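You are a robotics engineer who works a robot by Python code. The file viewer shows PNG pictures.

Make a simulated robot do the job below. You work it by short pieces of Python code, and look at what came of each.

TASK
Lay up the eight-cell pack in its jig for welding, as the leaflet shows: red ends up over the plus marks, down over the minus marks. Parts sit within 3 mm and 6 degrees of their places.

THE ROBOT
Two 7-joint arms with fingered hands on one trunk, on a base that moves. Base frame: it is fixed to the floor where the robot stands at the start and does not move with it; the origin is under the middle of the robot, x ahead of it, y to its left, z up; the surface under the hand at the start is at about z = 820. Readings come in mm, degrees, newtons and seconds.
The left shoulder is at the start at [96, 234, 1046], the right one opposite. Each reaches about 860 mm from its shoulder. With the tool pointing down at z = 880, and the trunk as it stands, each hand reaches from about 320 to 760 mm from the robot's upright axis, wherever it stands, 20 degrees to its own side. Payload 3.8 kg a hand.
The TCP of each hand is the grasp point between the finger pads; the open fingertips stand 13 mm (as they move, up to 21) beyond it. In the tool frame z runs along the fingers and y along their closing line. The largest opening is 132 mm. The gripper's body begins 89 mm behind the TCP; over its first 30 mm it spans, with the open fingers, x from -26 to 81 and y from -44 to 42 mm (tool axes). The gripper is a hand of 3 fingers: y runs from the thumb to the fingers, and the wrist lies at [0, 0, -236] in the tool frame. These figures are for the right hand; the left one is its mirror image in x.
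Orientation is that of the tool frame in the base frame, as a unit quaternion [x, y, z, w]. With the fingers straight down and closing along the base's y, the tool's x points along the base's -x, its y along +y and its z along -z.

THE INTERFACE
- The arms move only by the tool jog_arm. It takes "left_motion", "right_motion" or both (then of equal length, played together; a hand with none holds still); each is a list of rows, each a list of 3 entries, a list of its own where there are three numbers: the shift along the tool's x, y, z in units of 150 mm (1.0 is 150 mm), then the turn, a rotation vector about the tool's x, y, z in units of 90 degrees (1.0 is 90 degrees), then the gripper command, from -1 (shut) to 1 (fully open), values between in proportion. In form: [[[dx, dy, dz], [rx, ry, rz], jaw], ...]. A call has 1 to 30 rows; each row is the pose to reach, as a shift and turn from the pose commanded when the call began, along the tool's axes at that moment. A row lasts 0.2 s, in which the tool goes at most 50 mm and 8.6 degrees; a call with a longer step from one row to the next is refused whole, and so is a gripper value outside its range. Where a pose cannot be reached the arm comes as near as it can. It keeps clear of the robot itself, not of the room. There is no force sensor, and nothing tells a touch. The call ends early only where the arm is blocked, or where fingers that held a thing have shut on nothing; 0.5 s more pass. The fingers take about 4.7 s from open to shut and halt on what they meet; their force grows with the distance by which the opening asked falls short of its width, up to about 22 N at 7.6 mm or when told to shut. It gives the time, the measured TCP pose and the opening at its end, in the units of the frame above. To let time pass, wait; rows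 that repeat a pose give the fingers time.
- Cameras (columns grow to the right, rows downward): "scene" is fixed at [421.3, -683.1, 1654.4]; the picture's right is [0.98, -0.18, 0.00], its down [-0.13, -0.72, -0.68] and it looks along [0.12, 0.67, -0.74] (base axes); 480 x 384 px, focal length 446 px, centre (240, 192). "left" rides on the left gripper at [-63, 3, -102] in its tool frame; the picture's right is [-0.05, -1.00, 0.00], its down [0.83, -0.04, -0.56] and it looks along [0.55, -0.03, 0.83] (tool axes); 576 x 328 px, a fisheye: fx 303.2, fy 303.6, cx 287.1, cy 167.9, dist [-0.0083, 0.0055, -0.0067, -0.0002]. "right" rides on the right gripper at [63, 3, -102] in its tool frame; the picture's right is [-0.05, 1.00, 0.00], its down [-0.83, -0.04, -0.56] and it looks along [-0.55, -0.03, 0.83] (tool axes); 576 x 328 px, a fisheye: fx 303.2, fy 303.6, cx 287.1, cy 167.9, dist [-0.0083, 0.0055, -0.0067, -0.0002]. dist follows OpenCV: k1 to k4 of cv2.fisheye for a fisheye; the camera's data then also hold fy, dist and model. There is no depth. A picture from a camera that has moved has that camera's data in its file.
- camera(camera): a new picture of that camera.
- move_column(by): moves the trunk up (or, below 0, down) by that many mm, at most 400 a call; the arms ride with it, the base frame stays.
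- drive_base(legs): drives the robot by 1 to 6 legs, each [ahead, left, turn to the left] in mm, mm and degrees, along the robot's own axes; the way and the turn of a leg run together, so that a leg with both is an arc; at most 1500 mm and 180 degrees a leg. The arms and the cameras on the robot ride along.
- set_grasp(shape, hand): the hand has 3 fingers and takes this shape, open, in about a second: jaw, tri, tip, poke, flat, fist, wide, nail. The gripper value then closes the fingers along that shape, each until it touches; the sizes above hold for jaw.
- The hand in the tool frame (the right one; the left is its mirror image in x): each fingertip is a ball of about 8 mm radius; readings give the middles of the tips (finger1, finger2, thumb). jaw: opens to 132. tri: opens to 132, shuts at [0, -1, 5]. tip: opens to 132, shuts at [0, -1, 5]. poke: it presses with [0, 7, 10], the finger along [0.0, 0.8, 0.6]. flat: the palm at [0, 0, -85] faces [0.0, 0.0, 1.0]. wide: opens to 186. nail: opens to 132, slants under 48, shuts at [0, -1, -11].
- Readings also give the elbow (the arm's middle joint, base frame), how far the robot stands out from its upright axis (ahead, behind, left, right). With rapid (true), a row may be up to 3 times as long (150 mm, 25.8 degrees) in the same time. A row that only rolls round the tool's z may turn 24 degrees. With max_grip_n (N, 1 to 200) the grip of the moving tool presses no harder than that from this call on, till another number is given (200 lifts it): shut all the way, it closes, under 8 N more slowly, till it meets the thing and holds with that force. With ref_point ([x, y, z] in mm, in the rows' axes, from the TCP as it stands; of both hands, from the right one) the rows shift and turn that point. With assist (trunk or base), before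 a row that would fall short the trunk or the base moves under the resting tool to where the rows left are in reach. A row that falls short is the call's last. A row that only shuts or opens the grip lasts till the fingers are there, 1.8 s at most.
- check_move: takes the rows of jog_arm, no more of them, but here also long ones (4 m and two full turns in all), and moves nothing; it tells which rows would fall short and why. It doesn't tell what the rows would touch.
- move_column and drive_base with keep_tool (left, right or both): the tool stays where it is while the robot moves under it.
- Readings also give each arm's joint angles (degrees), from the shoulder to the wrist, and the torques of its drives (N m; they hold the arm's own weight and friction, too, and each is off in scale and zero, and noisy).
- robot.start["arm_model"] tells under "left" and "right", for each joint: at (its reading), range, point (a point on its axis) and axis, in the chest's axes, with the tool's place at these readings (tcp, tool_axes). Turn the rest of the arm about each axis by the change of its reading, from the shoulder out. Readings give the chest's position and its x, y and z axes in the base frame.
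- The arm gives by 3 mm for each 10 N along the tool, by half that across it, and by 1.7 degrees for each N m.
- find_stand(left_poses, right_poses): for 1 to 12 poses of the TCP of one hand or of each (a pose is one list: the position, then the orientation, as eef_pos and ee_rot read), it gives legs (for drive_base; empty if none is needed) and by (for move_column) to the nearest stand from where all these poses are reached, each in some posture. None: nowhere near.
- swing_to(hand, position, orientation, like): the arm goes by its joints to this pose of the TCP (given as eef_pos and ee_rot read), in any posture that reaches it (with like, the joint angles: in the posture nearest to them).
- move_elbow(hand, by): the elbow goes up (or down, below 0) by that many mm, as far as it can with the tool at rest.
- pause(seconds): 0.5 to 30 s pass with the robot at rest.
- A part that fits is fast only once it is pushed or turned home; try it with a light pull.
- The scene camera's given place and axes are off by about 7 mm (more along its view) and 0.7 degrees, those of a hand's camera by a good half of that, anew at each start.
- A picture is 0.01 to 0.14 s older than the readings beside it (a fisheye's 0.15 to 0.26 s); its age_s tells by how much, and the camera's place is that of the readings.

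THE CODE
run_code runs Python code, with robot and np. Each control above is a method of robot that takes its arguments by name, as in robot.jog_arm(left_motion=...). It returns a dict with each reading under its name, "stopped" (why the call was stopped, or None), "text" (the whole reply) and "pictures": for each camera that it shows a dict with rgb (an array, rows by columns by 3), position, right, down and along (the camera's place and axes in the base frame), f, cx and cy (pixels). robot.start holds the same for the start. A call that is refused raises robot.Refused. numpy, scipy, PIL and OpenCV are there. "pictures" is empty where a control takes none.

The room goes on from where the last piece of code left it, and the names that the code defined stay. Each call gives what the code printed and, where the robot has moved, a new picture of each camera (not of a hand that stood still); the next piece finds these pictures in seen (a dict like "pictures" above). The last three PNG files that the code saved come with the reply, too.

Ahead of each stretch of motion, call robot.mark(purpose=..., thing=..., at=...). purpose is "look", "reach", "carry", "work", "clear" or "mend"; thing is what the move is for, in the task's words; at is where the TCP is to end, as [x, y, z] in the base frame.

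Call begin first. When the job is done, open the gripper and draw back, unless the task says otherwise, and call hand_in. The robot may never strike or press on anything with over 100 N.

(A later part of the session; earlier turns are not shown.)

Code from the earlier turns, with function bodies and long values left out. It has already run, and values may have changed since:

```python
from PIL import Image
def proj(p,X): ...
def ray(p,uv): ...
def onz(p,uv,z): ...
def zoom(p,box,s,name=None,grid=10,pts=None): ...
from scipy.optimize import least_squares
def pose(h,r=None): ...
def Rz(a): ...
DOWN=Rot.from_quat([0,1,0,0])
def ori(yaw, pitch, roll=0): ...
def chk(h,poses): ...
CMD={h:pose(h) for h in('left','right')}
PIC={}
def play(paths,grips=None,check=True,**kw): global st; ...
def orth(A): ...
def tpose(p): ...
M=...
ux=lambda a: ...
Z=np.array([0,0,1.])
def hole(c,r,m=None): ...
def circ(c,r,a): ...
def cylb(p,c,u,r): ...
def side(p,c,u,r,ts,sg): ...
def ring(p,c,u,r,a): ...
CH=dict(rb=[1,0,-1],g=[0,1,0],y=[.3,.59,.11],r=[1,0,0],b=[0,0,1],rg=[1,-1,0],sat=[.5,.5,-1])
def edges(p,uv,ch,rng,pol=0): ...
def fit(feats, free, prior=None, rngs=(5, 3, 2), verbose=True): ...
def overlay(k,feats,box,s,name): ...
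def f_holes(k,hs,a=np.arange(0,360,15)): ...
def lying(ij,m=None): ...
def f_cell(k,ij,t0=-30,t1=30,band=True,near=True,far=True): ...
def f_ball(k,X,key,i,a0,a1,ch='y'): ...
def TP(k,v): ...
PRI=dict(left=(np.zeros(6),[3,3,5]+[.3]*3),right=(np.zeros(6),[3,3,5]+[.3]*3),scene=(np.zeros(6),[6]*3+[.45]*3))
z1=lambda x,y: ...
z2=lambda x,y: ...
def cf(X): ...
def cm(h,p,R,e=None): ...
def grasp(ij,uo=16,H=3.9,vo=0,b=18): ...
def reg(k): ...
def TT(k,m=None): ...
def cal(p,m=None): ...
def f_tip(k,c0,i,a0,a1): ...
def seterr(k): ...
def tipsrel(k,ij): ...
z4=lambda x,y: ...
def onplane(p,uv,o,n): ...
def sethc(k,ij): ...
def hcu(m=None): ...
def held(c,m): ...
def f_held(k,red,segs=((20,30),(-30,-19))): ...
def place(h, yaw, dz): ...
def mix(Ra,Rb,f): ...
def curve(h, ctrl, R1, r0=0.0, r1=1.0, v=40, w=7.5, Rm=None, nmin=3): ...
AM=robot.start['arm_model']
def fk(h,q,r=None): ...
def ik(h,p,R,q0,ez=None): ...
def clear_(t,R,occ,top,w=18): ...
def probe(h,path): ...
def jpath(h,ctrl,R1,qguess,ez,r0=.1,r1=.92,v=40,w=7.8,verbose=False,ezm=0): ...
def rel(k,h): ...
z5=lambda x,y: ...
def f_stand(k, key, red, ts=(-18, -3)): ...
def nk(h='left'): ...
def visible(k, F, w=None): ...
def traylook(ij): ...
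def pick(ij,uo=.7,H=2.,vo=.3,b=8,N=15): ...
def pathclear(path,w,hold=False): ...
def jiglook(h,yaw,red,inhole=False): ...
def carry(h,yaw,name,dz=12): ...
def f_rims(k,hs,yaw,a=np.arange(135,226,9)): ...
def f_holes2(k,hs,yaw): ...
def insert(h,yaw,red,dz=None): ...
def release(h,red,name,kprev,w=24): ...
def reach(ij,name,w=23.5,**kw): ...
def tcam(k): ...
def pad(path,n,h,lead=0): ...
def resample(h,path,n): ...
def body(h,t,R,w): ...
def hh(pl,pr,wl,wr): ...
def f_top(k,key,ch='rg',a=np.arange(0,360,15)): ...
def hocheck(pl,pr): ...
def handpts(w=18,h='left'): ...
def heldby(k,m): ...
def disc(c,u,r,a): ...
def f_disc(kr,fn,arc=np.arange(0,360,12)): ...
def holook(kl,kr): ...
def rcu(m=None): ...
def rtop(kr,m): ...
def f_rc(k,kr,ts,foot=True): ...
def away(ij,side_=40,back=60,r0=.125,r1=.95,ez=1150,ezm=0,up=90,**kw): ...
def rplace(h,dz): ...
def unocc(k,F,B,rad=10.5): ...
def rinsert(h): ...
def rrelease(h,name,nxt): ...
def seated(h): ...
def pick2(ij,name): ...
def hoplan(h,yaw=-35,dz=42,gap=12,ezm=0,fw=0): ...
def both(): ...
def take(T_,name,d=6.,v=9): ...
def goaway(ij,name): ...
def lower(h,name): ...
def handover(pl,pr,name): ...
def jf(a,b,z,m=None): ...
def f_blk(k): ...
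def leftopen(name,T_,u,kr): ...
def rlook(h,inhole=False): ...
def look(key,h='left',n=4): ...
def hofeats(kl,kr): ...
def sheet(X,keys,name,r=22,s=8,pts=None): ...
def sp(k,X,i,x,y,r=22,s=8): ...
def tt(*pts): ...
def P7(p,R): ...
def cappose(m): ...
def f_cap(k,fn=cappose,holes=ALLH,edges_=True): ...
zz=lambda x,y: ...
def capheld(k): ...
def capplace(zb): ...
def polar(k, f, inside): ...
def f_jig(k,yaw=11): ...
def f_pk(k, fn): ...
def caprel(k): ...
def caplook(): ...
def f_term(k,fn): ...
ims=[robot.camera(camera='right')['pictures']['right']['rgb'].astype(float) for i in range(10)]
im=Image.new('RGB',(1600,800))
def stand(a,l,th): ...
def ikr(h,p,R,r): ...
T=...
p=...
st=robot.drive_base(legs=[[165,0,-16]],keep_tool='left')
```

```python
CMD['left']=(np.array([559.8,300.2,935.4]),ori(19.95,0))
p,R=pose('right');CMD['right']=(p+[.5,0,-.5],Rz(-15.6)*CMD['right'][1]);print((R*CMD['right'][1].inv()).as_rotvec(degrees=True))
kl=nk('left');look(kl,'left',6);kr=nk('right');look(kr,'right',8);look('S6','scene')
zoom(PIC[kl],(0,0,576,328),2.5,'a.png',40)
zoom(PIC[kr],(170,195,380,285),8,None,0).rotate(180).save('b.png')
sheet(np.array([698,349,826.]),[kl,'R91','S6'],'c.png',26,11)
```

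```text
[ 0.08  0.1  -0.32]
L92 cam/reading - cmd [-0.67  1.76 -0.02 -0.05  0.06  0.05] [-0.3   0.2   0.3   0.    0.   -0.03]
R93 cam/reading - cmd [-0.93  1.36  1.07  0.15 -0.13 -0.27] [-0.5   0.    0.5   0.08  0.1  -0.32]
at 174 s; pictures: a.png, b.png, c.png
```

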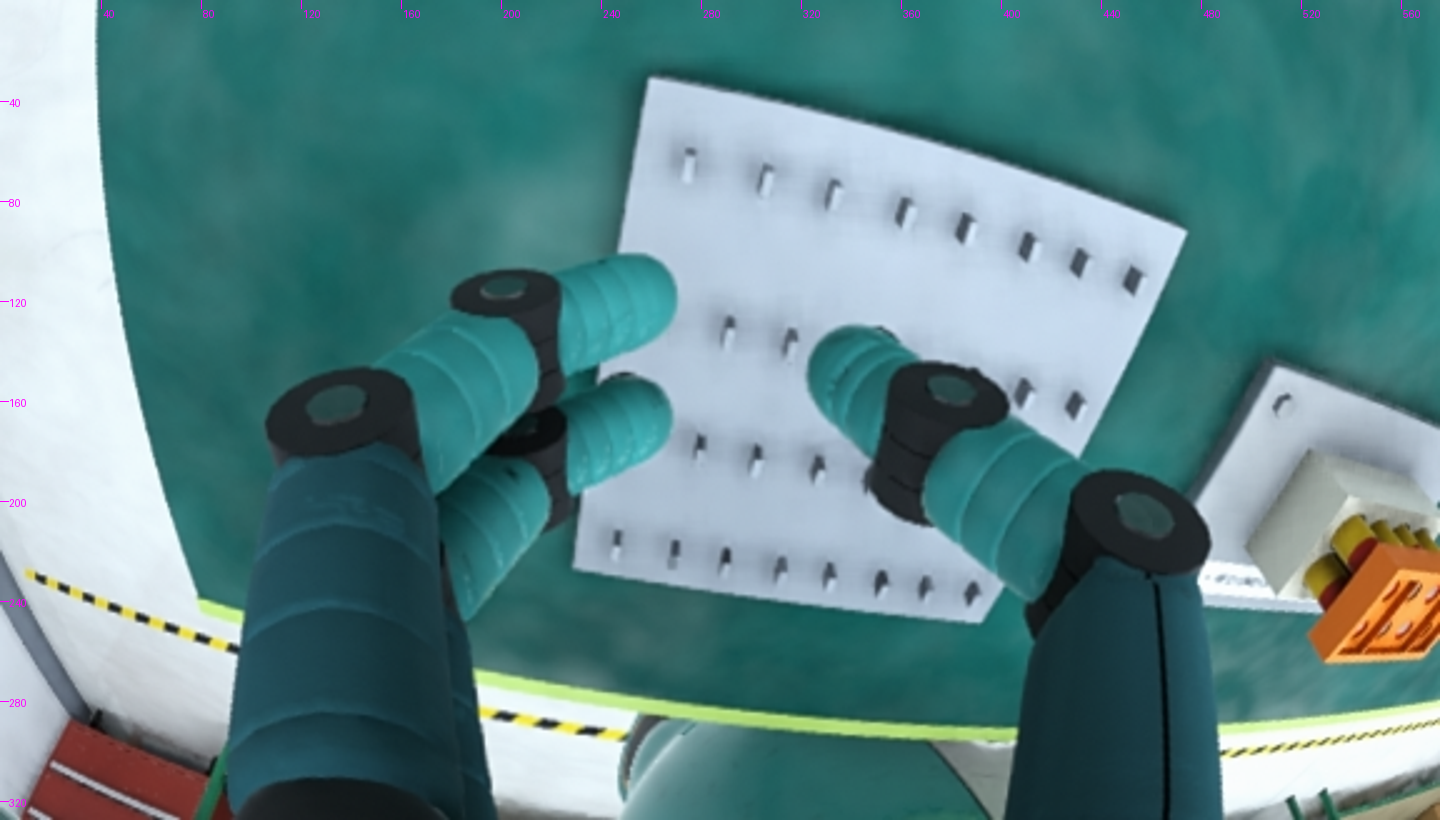

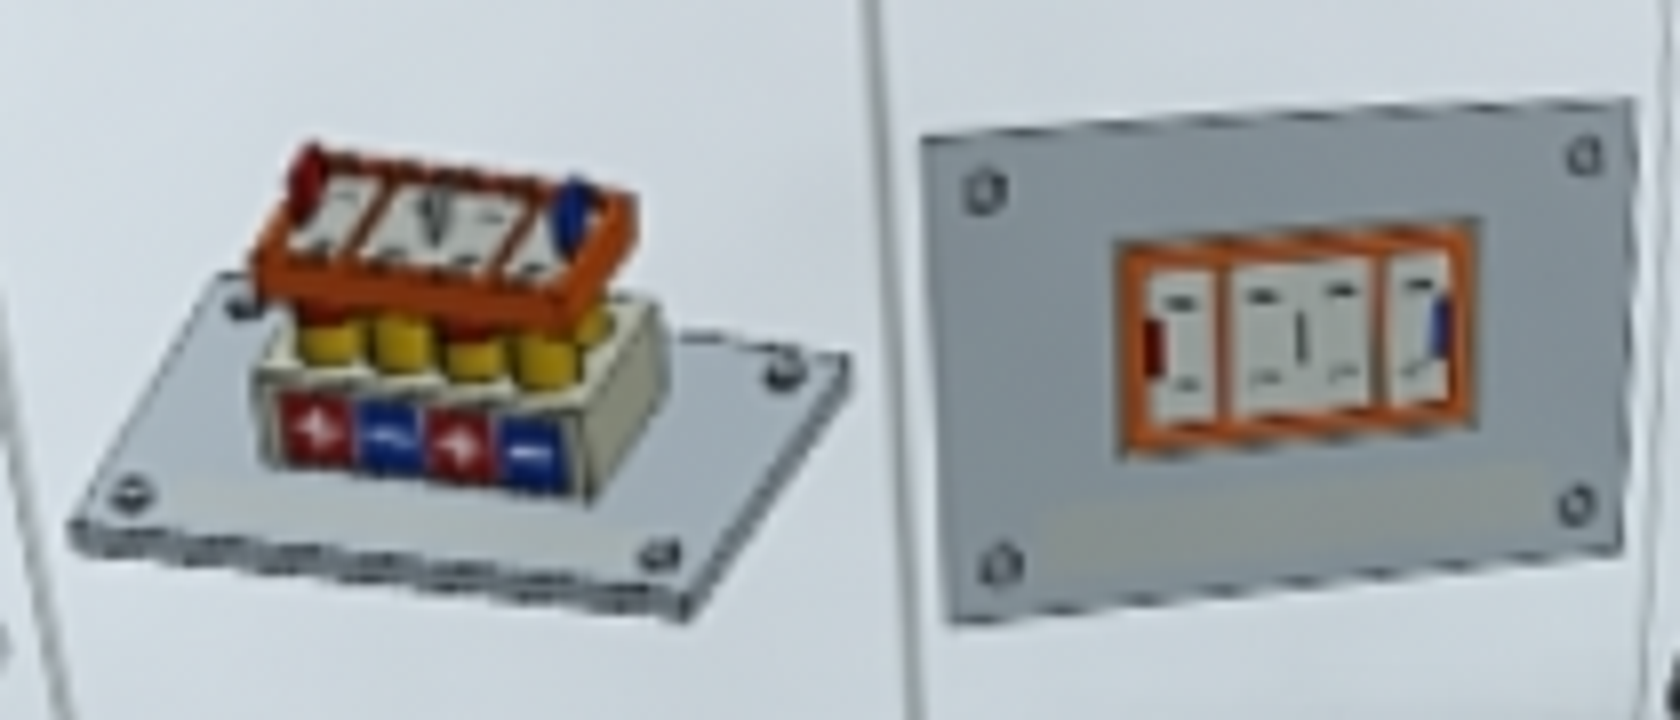

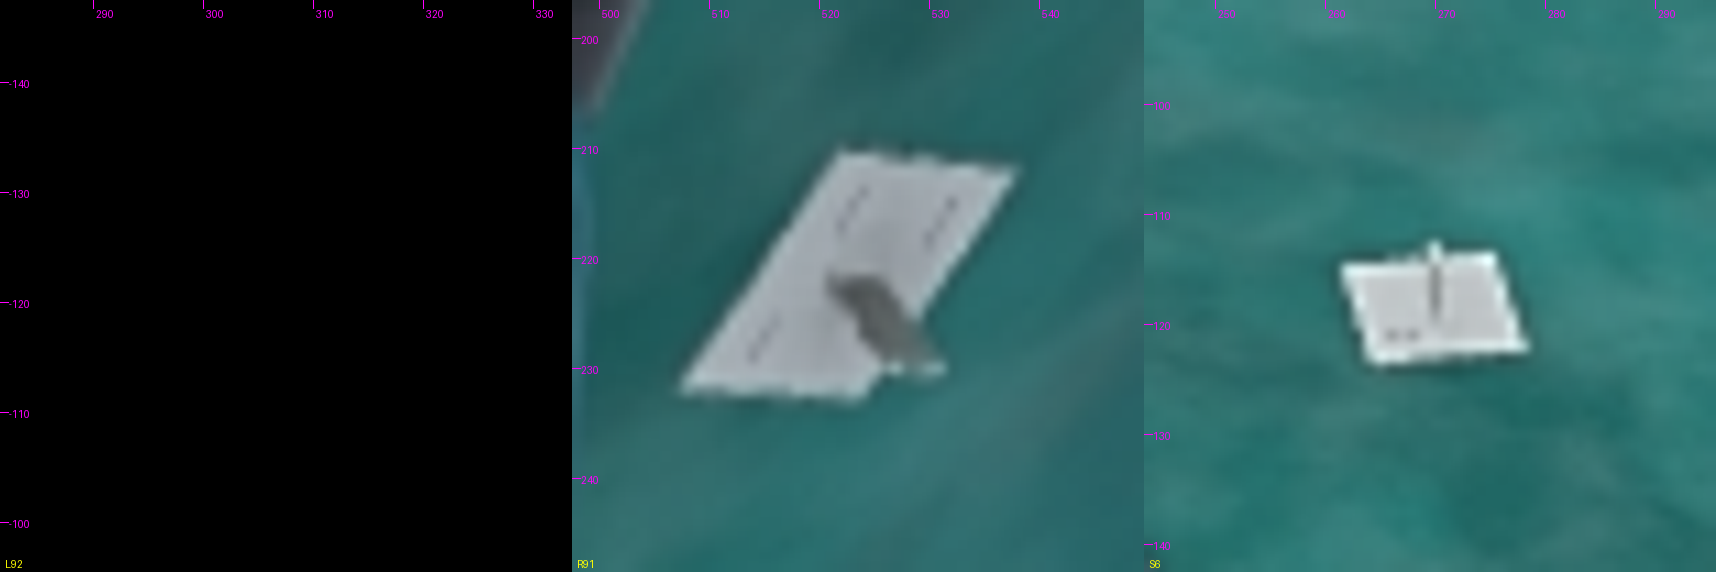

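```python
CMD['right']=(CMD['right'][0],Rz(-.3)*CMD['right'][1]);PIC[kr]['cmd']=CMD['right'];M['d'+kr][5]=0;PRI['d'+kr][0][5]=0;seterr(kr)
robot.mark(purpose='reach',thing='middle nickel strip',at=[698,349.5,839])
path=curve('left',[[650,335,935],[698,349.5,915],[698,349.5,872]],ori(91,0),0,.9)
print(len(path),chk('left',path)['text'])
play({'left':path})
k=nk('left');look(k,'left',6)
zoom(PIC[k],(200,50,380,190),8,'a.png',10)
```

```text
12 every row is in reach
left fingertips at the last pose, as now bent (base frame): [[678.0, 362.0, 867.0], [679.0, 338.0, 867.0], [718.0, 351.0, 868.0]]
left t 177.2 stop None pos [697.  350.2 872.5] err [-1.   0.7  0.5] [0.08, 0.24, 0.13] grip 21.8 [[-12.4, 19.0, 4.8], [11.2, 19.0, 4.4], [-0.3, -20.1, 4.6]] q [131.5, 117.3, -103.0, 105.8, -77.6, 86.7, 30.8] elb [426.3, 474.7, 1120.8] chest [211.0, -35.8, 1038.8]
L94 cam/reading - cmd [ 0.67  1.53 -1.2  -0.02  0.22 -0.04] [-1.    0.7   0.5   0.08  0.24  0.13]
at 177 s; pictures: scene, left, a.png
```

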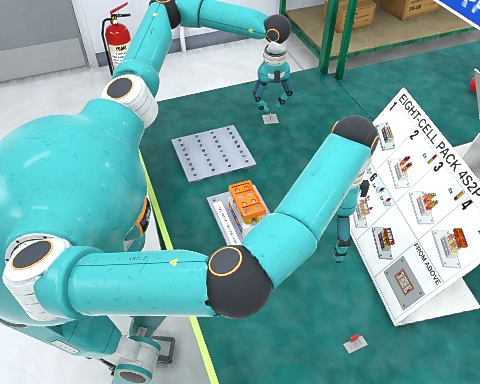

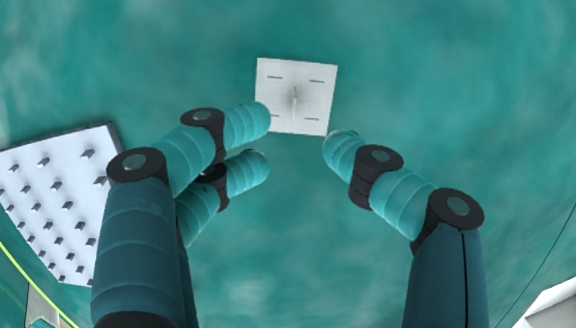

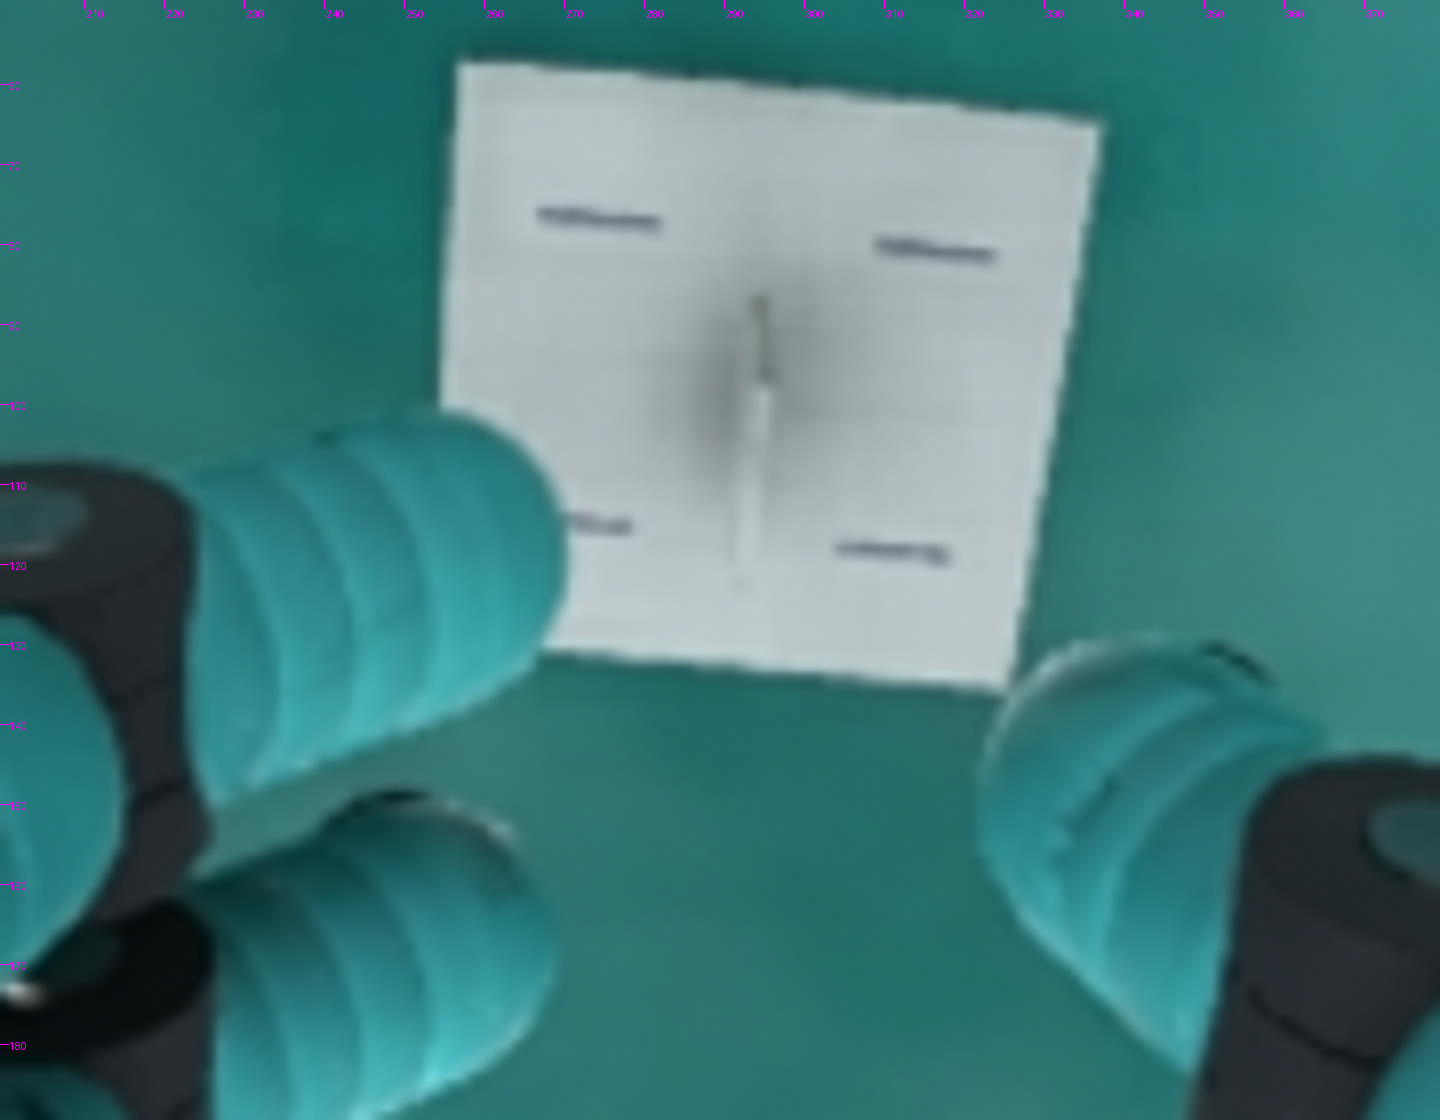

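```python
def flat(n):
    return lambda m:(m[n][:3],Rz(m[n][3]))
def f_pl(k,fn,dn,ch='r',n=14,ext=.88):
    # outline of a plate: local x along the fin, y across; origin on the top face
    F=[];t,R=fn(M)
    for ax in(0,1):
        for sg in(1,-1):
            def f(c,m,ax=ax,sg=sg):
                X=np.zeros((n,3));X[:,ax]=sg*m[dn][ax];X[:,1-ax]=np.linspace(-ext,ext,n)*m[dn][1-ax];t,R=fn(m);return t+R.apply(X)
            F.append((k,f,ch,-polar(k,f,t)))
    return F
def slotc(k,uv,ru=11,rv=4):
    I=PIC[k]['rgb'].astype(float)@CH['y'];u,v=np.round(uv).astype(int);W=I[v-rv:v+rv+1,u-ru:u+ru+1]
    D=np.clip(np.median(W)-W-12,0,None);vv,uu=np.mgrid[v-rv:v+rv+1,u-ru:u+ru+1];return np.array([(D*uu).sum(),(D*vv).sum()])/D.sum()
c=cal(PIC[k]);S=[slotc(k,uv) for uv in[(274.5,77),(316.5,80.5),(311,118.5)]];print(S)
for z in(818,819,820,821,822):
    X=onz(c,np.array(S),z);print(z,np.linalg.norm(X[0]-X[1]),np.linalg.norm(X[1]-X[2]),(X[0]+X[2])/2)
M['mid']=np.array([698,349.5,820,90.]);M['ms']=np.array([20.7,20.7])
print(onz(c,np.array([(256.5,57),(337.5,65),(325.7,135.8)]),820))
PRI['mid']=(M['mid'].copy(),[10,10,.01,10]);F=visible(k,f_pl(k,flat('mid'),'ms'));fit(F,['mid','ms'],PRI,(6,3,2))
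t,R=flat('mid')(M)
fin=t+R.apply([[x,0,z] for x in(-7,7) for z in(0,16,20)])
zoom(PIC[k],(240,50,350,145),12,'a.png',10,np.r_[np.concatenate([proj(c,f[1](c,M)) for f in F]),proj(c,fin)]);print(proj(c,fin))
sheet(t+[0,0,6],['R91','S6'],'c.png',26,11,fin)
```

```text
[array([274.42,  76.95]), array([315.83,  80.87]), array([311.32, 118.44])]
818 22.55839383052139 22.768951547281343 [697.32 353.48 818.  ]
819 22.416486079789127 22.625719244269007 [697.28 353.85 819.  ]
820 22.274578329056975 22.48248694125667 [697.24 354.23 820.  ]
821 22.132670578324827 22.339254638244334 [697.2 354.6 821. ]
822 21.99076282759268 22.196022335231998 [697.16 354.98 822.  ]
[[676.19 376.27 820.  ]
 [718.97 375.27 820.  ]
 [717.97 332.33 820.  ]]
n 28 med 0.11
  mid [697.02 349.58 820.    88.84] +- [0.26 9.99 0.01 0.88]
  ms [16.92 21.32] +- [10.    0.16]
[[291.19 117.23]
 [291.29 129.9 ]
 [291.31 133.44]
 [293.64  94.14]
 [293.99 105.03]
 [294.09 108.09]]
at 177 s; pictures: a.png, c.png
```

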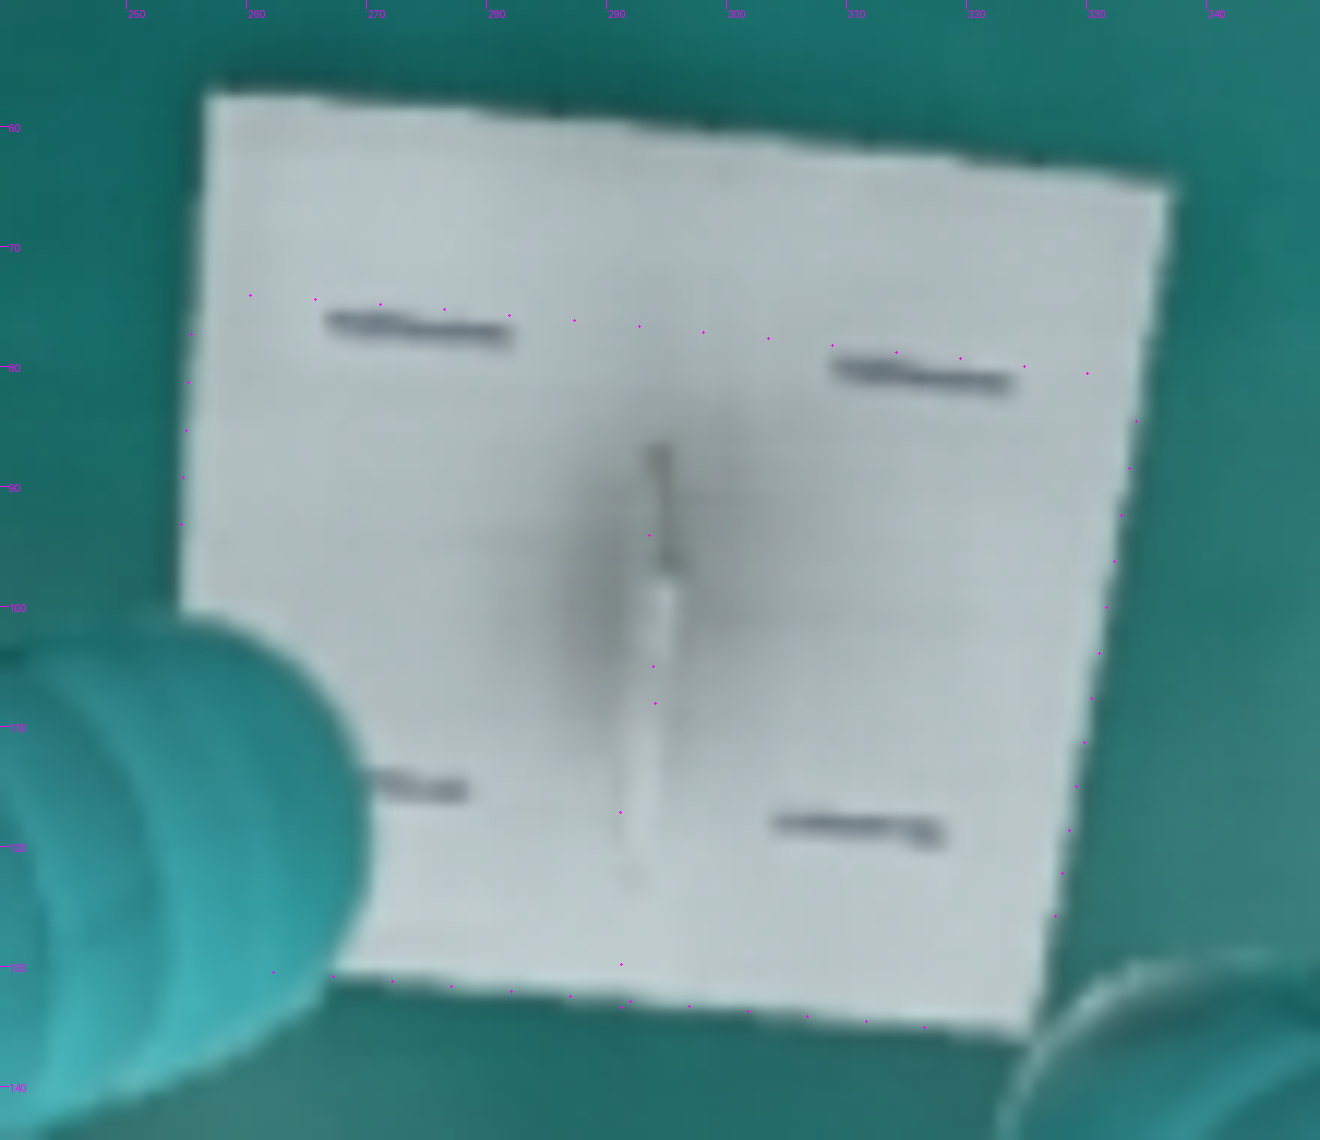

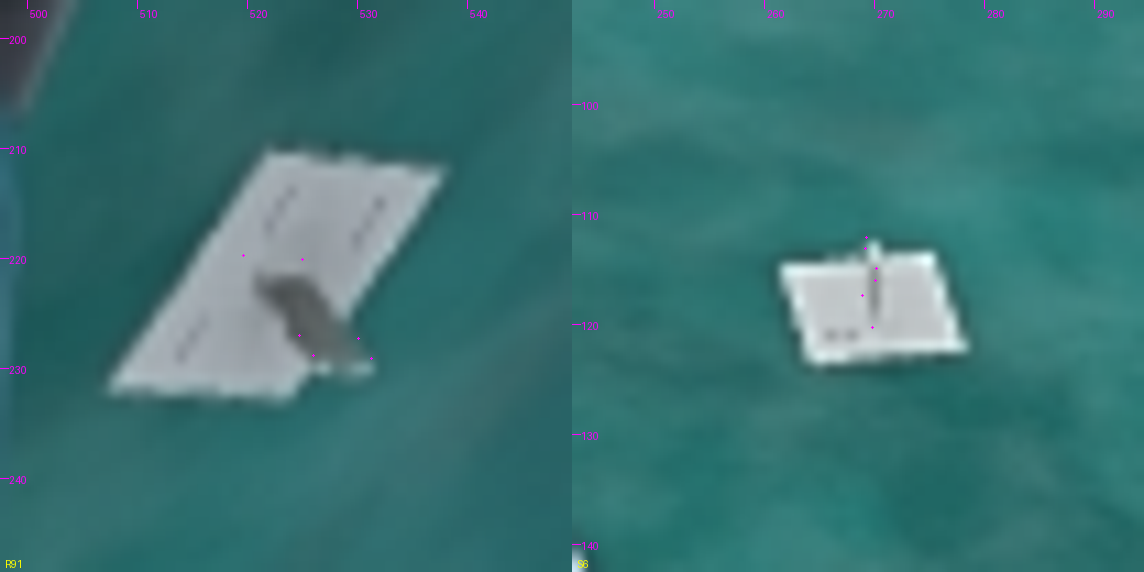

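```python
M['mid']=np.array([697.2,354.1,819.5,88.7]);M['ms']=np.array([21.4,21.4])
PRI['mid']=(M['mid'].copy(),[10,10,.01,10]);F=visible(k,f_pl(k,flat('mid'),'ms'));fit(F,['mid','ms'],PRI,(3,2))
t,R=flat('mid')(M);n=R.apply([0,1,0])
for uv in[(294.2,86.2),(295,97.5),(292,121.5)]:
    d=R.inv().apply(ray(c,np.array(uv)));o=R.inv().apply(c['position']-t);print(uv,[(o+d*(z-o[2])/d[2]).round(1) for z in(0,14,16,18,20)])
zoom(PIC[k],(270,75,320,130),20,None,10).point(lambda v:min(255,max(0,(v-120)*3))).save('a.png')
```

```text
n 46 med 0.12
  mid [697.17 354.05 819.5   88.7 ] +- [0.15 0.13 0.01 0.5 ]
  ms [21.61 21.37] +- [0.13 0.14]
(294.2, 86.2) [array([7. , 0.2, 0. ]), array([11.6,  0.9, 14. ]), array([12.3,  1. , 16. ]), array([12.9,  1. , 18. ]), array([13.6,  1.1, 20. ])]
(295, 97.5) [array([ 0.5, -0.9,  0. ]), array([ 5.7, -0.2, 14. ]), array([ 6.4, -0. , 16. ]), array([ 7.1,  0.1, 18. ]), array([ 7.9,  0.2, 20. ])]
(292, 121.5) [array([-14.3,  -0.7,   0. ]), array([-7.8,  0. , 14. ]), array([-6.9,  0.1, 16. ]), array([-5.9,  0.2, 18. ]), array([-5. ,  0.3, 20. ])]
at 177 s; pictures: a.png
```

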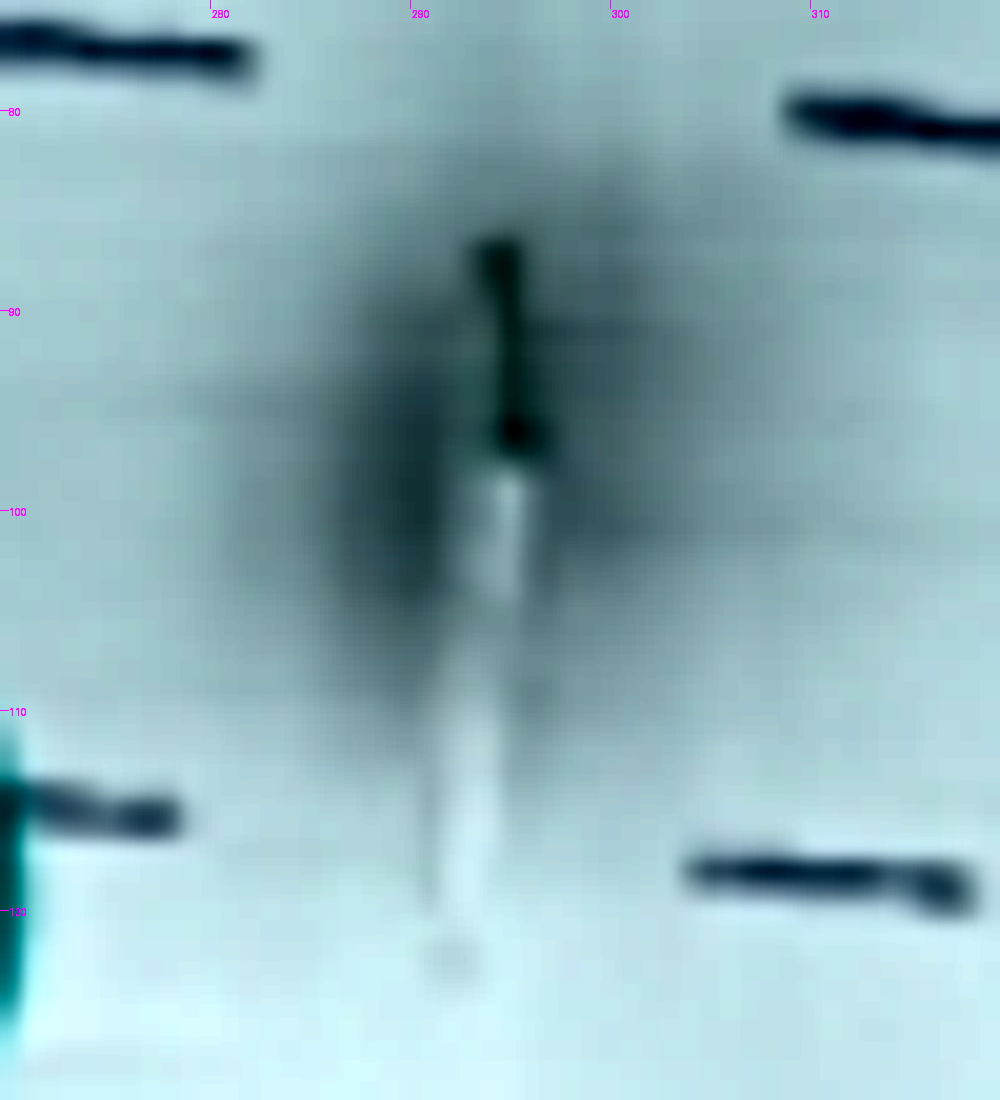

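```python
t,R=flat('mid')(M);p,Rg=cm('left',t+[0,0,18.2],ori(M['mid'][3],0))
path=curve('left',[p+[0,0,22],p],Rg,0,.7,v=12)
play({'left':path},{'left':14})
k=nk('left');look(k,'left',6)
F=visible(k,f_pl(k,flat('mid'),'ms',n=24));PRI['d'+k]=(PRI['d'+k][0],[1.5]*3+[.15]*3);fit(F,['d'+k],PRI,(5,3,2));seterr(k)
def rel(k,fn):
    t,R=fn(M);T,Q=TT(k);return Q.inv().apply(t-T),(Q.inv()*R*DOWN).as_rotvec(degrees=True)
print(rel(k,flat('mid')))
overlay(k,F,(200,70,380,210),8,'a.png')
```

```text
left t 178.5 stop None pos [696.6 355.8 838.2] err [-0.68  2.5   0.27] [0.02, 0.15, -0.13] grip 15.3 [[-11.2, 15.5, 5.1], [12.7, 13.8, 4.3], [0.0, -16.0, 3.6]] q [127.7, 117.4, -105.7, 106.9, -78.9, 80.0, 27.9] elb [424.7, 471.8, 1118.5] chest [211.0, -35.8, 1038.8]
L95 cam/reading - cmd [-0.22  1.76 -1.61  0.09  0.1  -0.07] [-0.68  2.5   0.27  0.02  0.15 -0.13]
n 48 med 0.19
  dL95 [-1.66  2.05  0.11  0.03  0.09 -0.07] +- [0.21 0.26 0.56 0.15 0.15 0.14]
(array([ 1.27, -1.56, 18.54]), array([-0.07,  0.01, -0.1 ]))
at 179 s; pictures: scene, left, a.png
```

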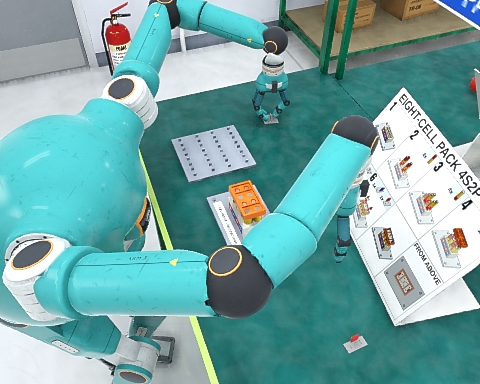

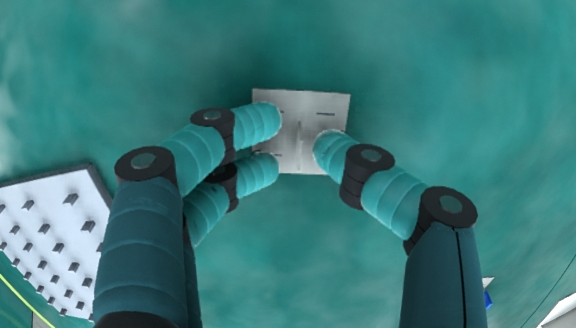

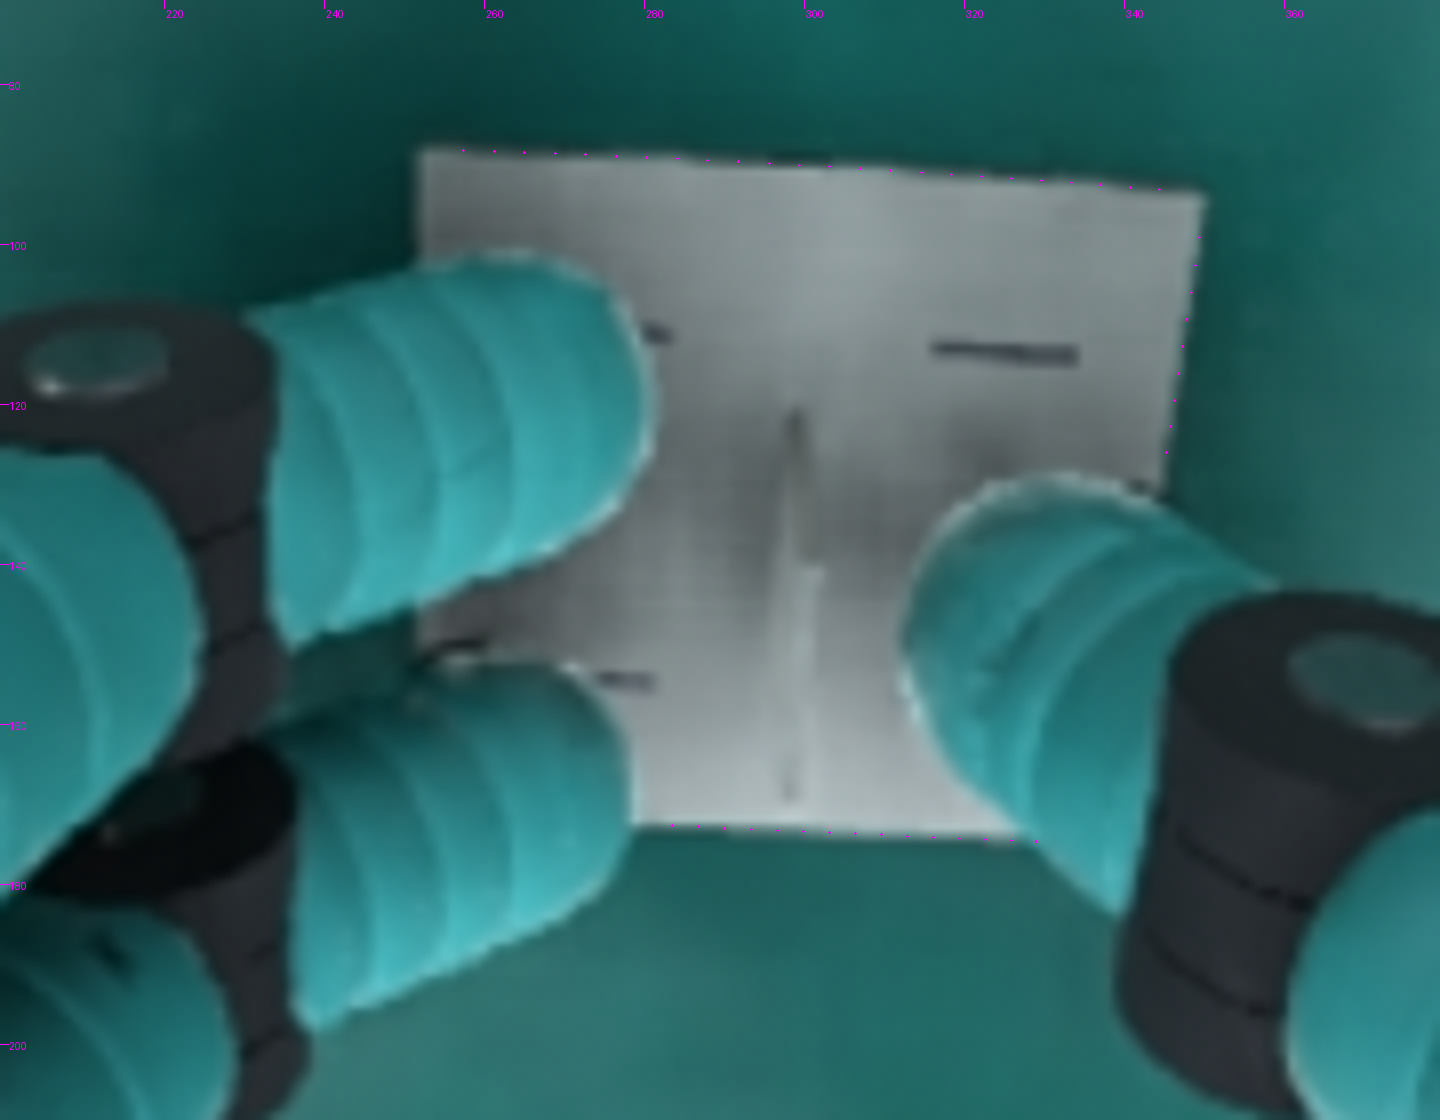

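```python
def vis2(k,F,w=None,mg=.8):
    c=cal(PIC[k]);H=handpts(st[PIC[k]['h']+'_grip_width'] if w is None else w);X=c['T'][0]+c['T'][1].apply(H[:,:3])-c['position'];out=[];H[:,3]=np.where(H[:,2]>-10,np.minimum(H[:,3],8.3),H[:,3])
    for f in F:
        Y=f[1](c,M)-c['position'];L=np.linalg.norm(Y,axis=1);d=Y/L[:,None];al=d@X.T
        dist=np.sqrt(np.maximum((X**2).sum(1)[None]-al**2,0));ok=np.where(~((dist<H[None,:,3]+mg)&(al<L[:,None]+15)).any(1))[0]
        for r in np.split(ok,np.where(np.diff(ok)>1)[0]+1):
            if len(r)>=3:out.append((f[0],(lambda c,m,fn=f[1],r=r:fn(c,m)[r]))+tuple(f[2:]))
    return out
F=vis2(k,f_pl(k,flat('mid'),'ms',n=40,ext=.95),mg=.3);F0=vis2('L94',f_pl('L94',flat('mid'),'ms',n=30),22)
fit(F+F0,['d'+k,'ms','mid'],PRI,(2,2));seterr(k);print(rel(k,flat('mid')))
c=cal(PIC[k]);t,R=flat('mid')(M);T,Q=TT(k)
fin=t+R.apply([[x,0,z] for x in(-7,7) for z in(0,17.7)])
a=np.radians(np.arange(0,360,20));pts=[]
for X,r in[((-12,16,5),8),((12,16,5),8),((0,-16.8,4.3),8.4)]:
    X=T+Q.apply(X);d=X-c['position'];d/=np.linalg.norm(d);e1=np.cross(d,Z);e1/=np.linalg.norm(e1);e2=np.cross(d,e1);pts.append(X+r*(np.cos(a)[:,None]*e1+np.sin(a)[:,None]*e2))
zoom(PIC[k],(230,80,370,200),10,'a.png',10,np.r_[np.concatenate([proj(c,f[1](c,M)) for f in F]),proj(c,fin),proj(c,np.concatenate(pts))]);print(proj(c,fin))
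```

```text
n 188 med 0.18
  dL95 [-1.72  2.06  0.14  0.03  0.08 -0.07] +- [0.17 0.26 0.52 0.15 0.15 0.14]
  ms [21.59 21.34] +- [0.08 0.08]
  mid [697.17 354.05 819.5   88.73] +- [0.09 0.09 0.01 0.26]
(array([ 1.28, -1.62, 18.58]), array([-0.07,  0.01, -0.14]))
[[297.14 147.78]
 [298.1  168.84]
 [299.18 120.87]
 [300.52 139.69]]
at 179 s; pictures: a.png
```

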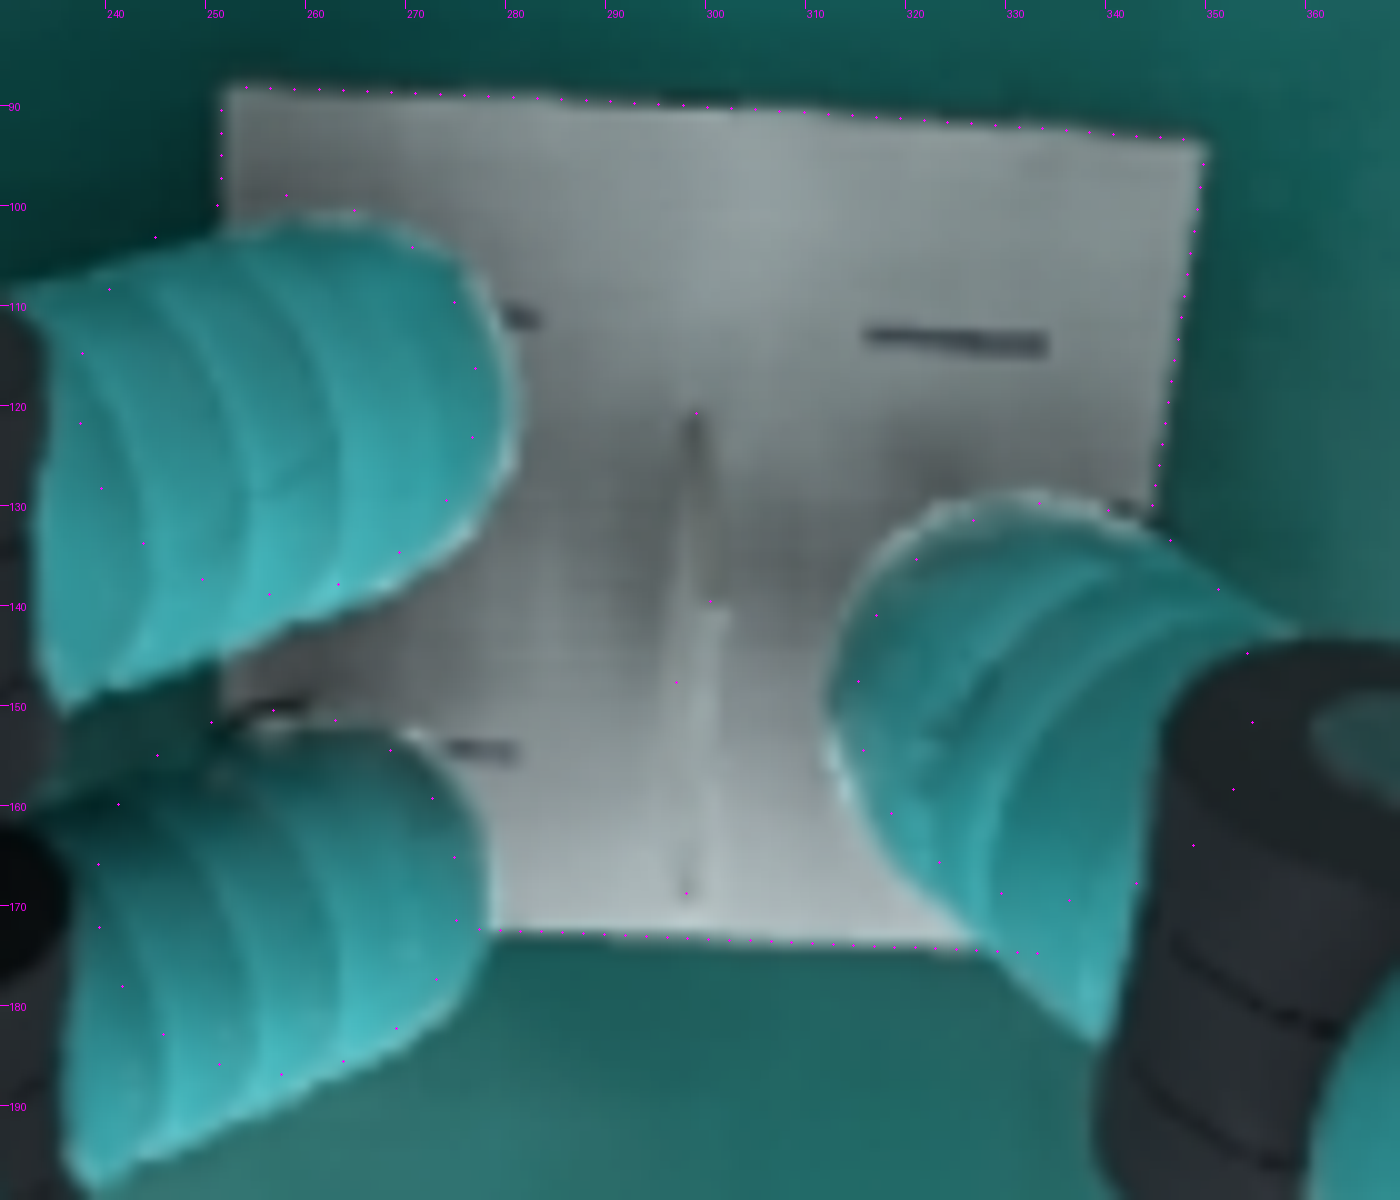

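```python
p,R=CMD['left'];p=p+R.apply([1.0,-1.6,0.2])
play({'left':[(p,R)]*3},{'left':[14,0,0]},max_grip_n=6)
k=nk('left');look(k,'left',6)
F=vis2(k,f_pl(k,flat('mid'),'ms',n=40,ext=.95),0);PRI['d'+k]=(PRI['d'+k][0],[1.5]*3+[.15,.15,3]);fit(F,['d'+k],PRI,(5,3,2))
print(rel(k,flat('mid')))
overlay(k,F,(230,80,370,200),10,'a.png')
```

```text
left t 180.1 stop None pos [698.  354.4 837.1] err [-0.85  2.13 -0.64] [-0.06, 0.07, -0.13] grip 0.3 [[-11.8, 6.7, 4.5], [11.9, 6.3, 3.2], [0.3, -7.6, 3.0]] q [127.7, 117.0, -105.7, 106.6, -78.8, 79.9, 28.0] elb [426.4, 472.8, 1121.2] chest [211.0, -35.8, 1038.8]
L96 cam/reading - cmd [-0.02  2.25 -0.96 -0.05  0.1  -0.  ] [-0.85  2.13 -0.64 -0.06  0.07 -0.13]
n 74 med 0.19
  dL96 [-1.35  1.23 -2.65 -0.03  0.07  2.79] +- [0.14 0.18 0.44 0.15 0.15 0.34]
(array([-0.57,  0.35, 15.59]), array([-0.08, -0.05,  2.73]))
at 180 s; pictures: scene, left, a.png
```

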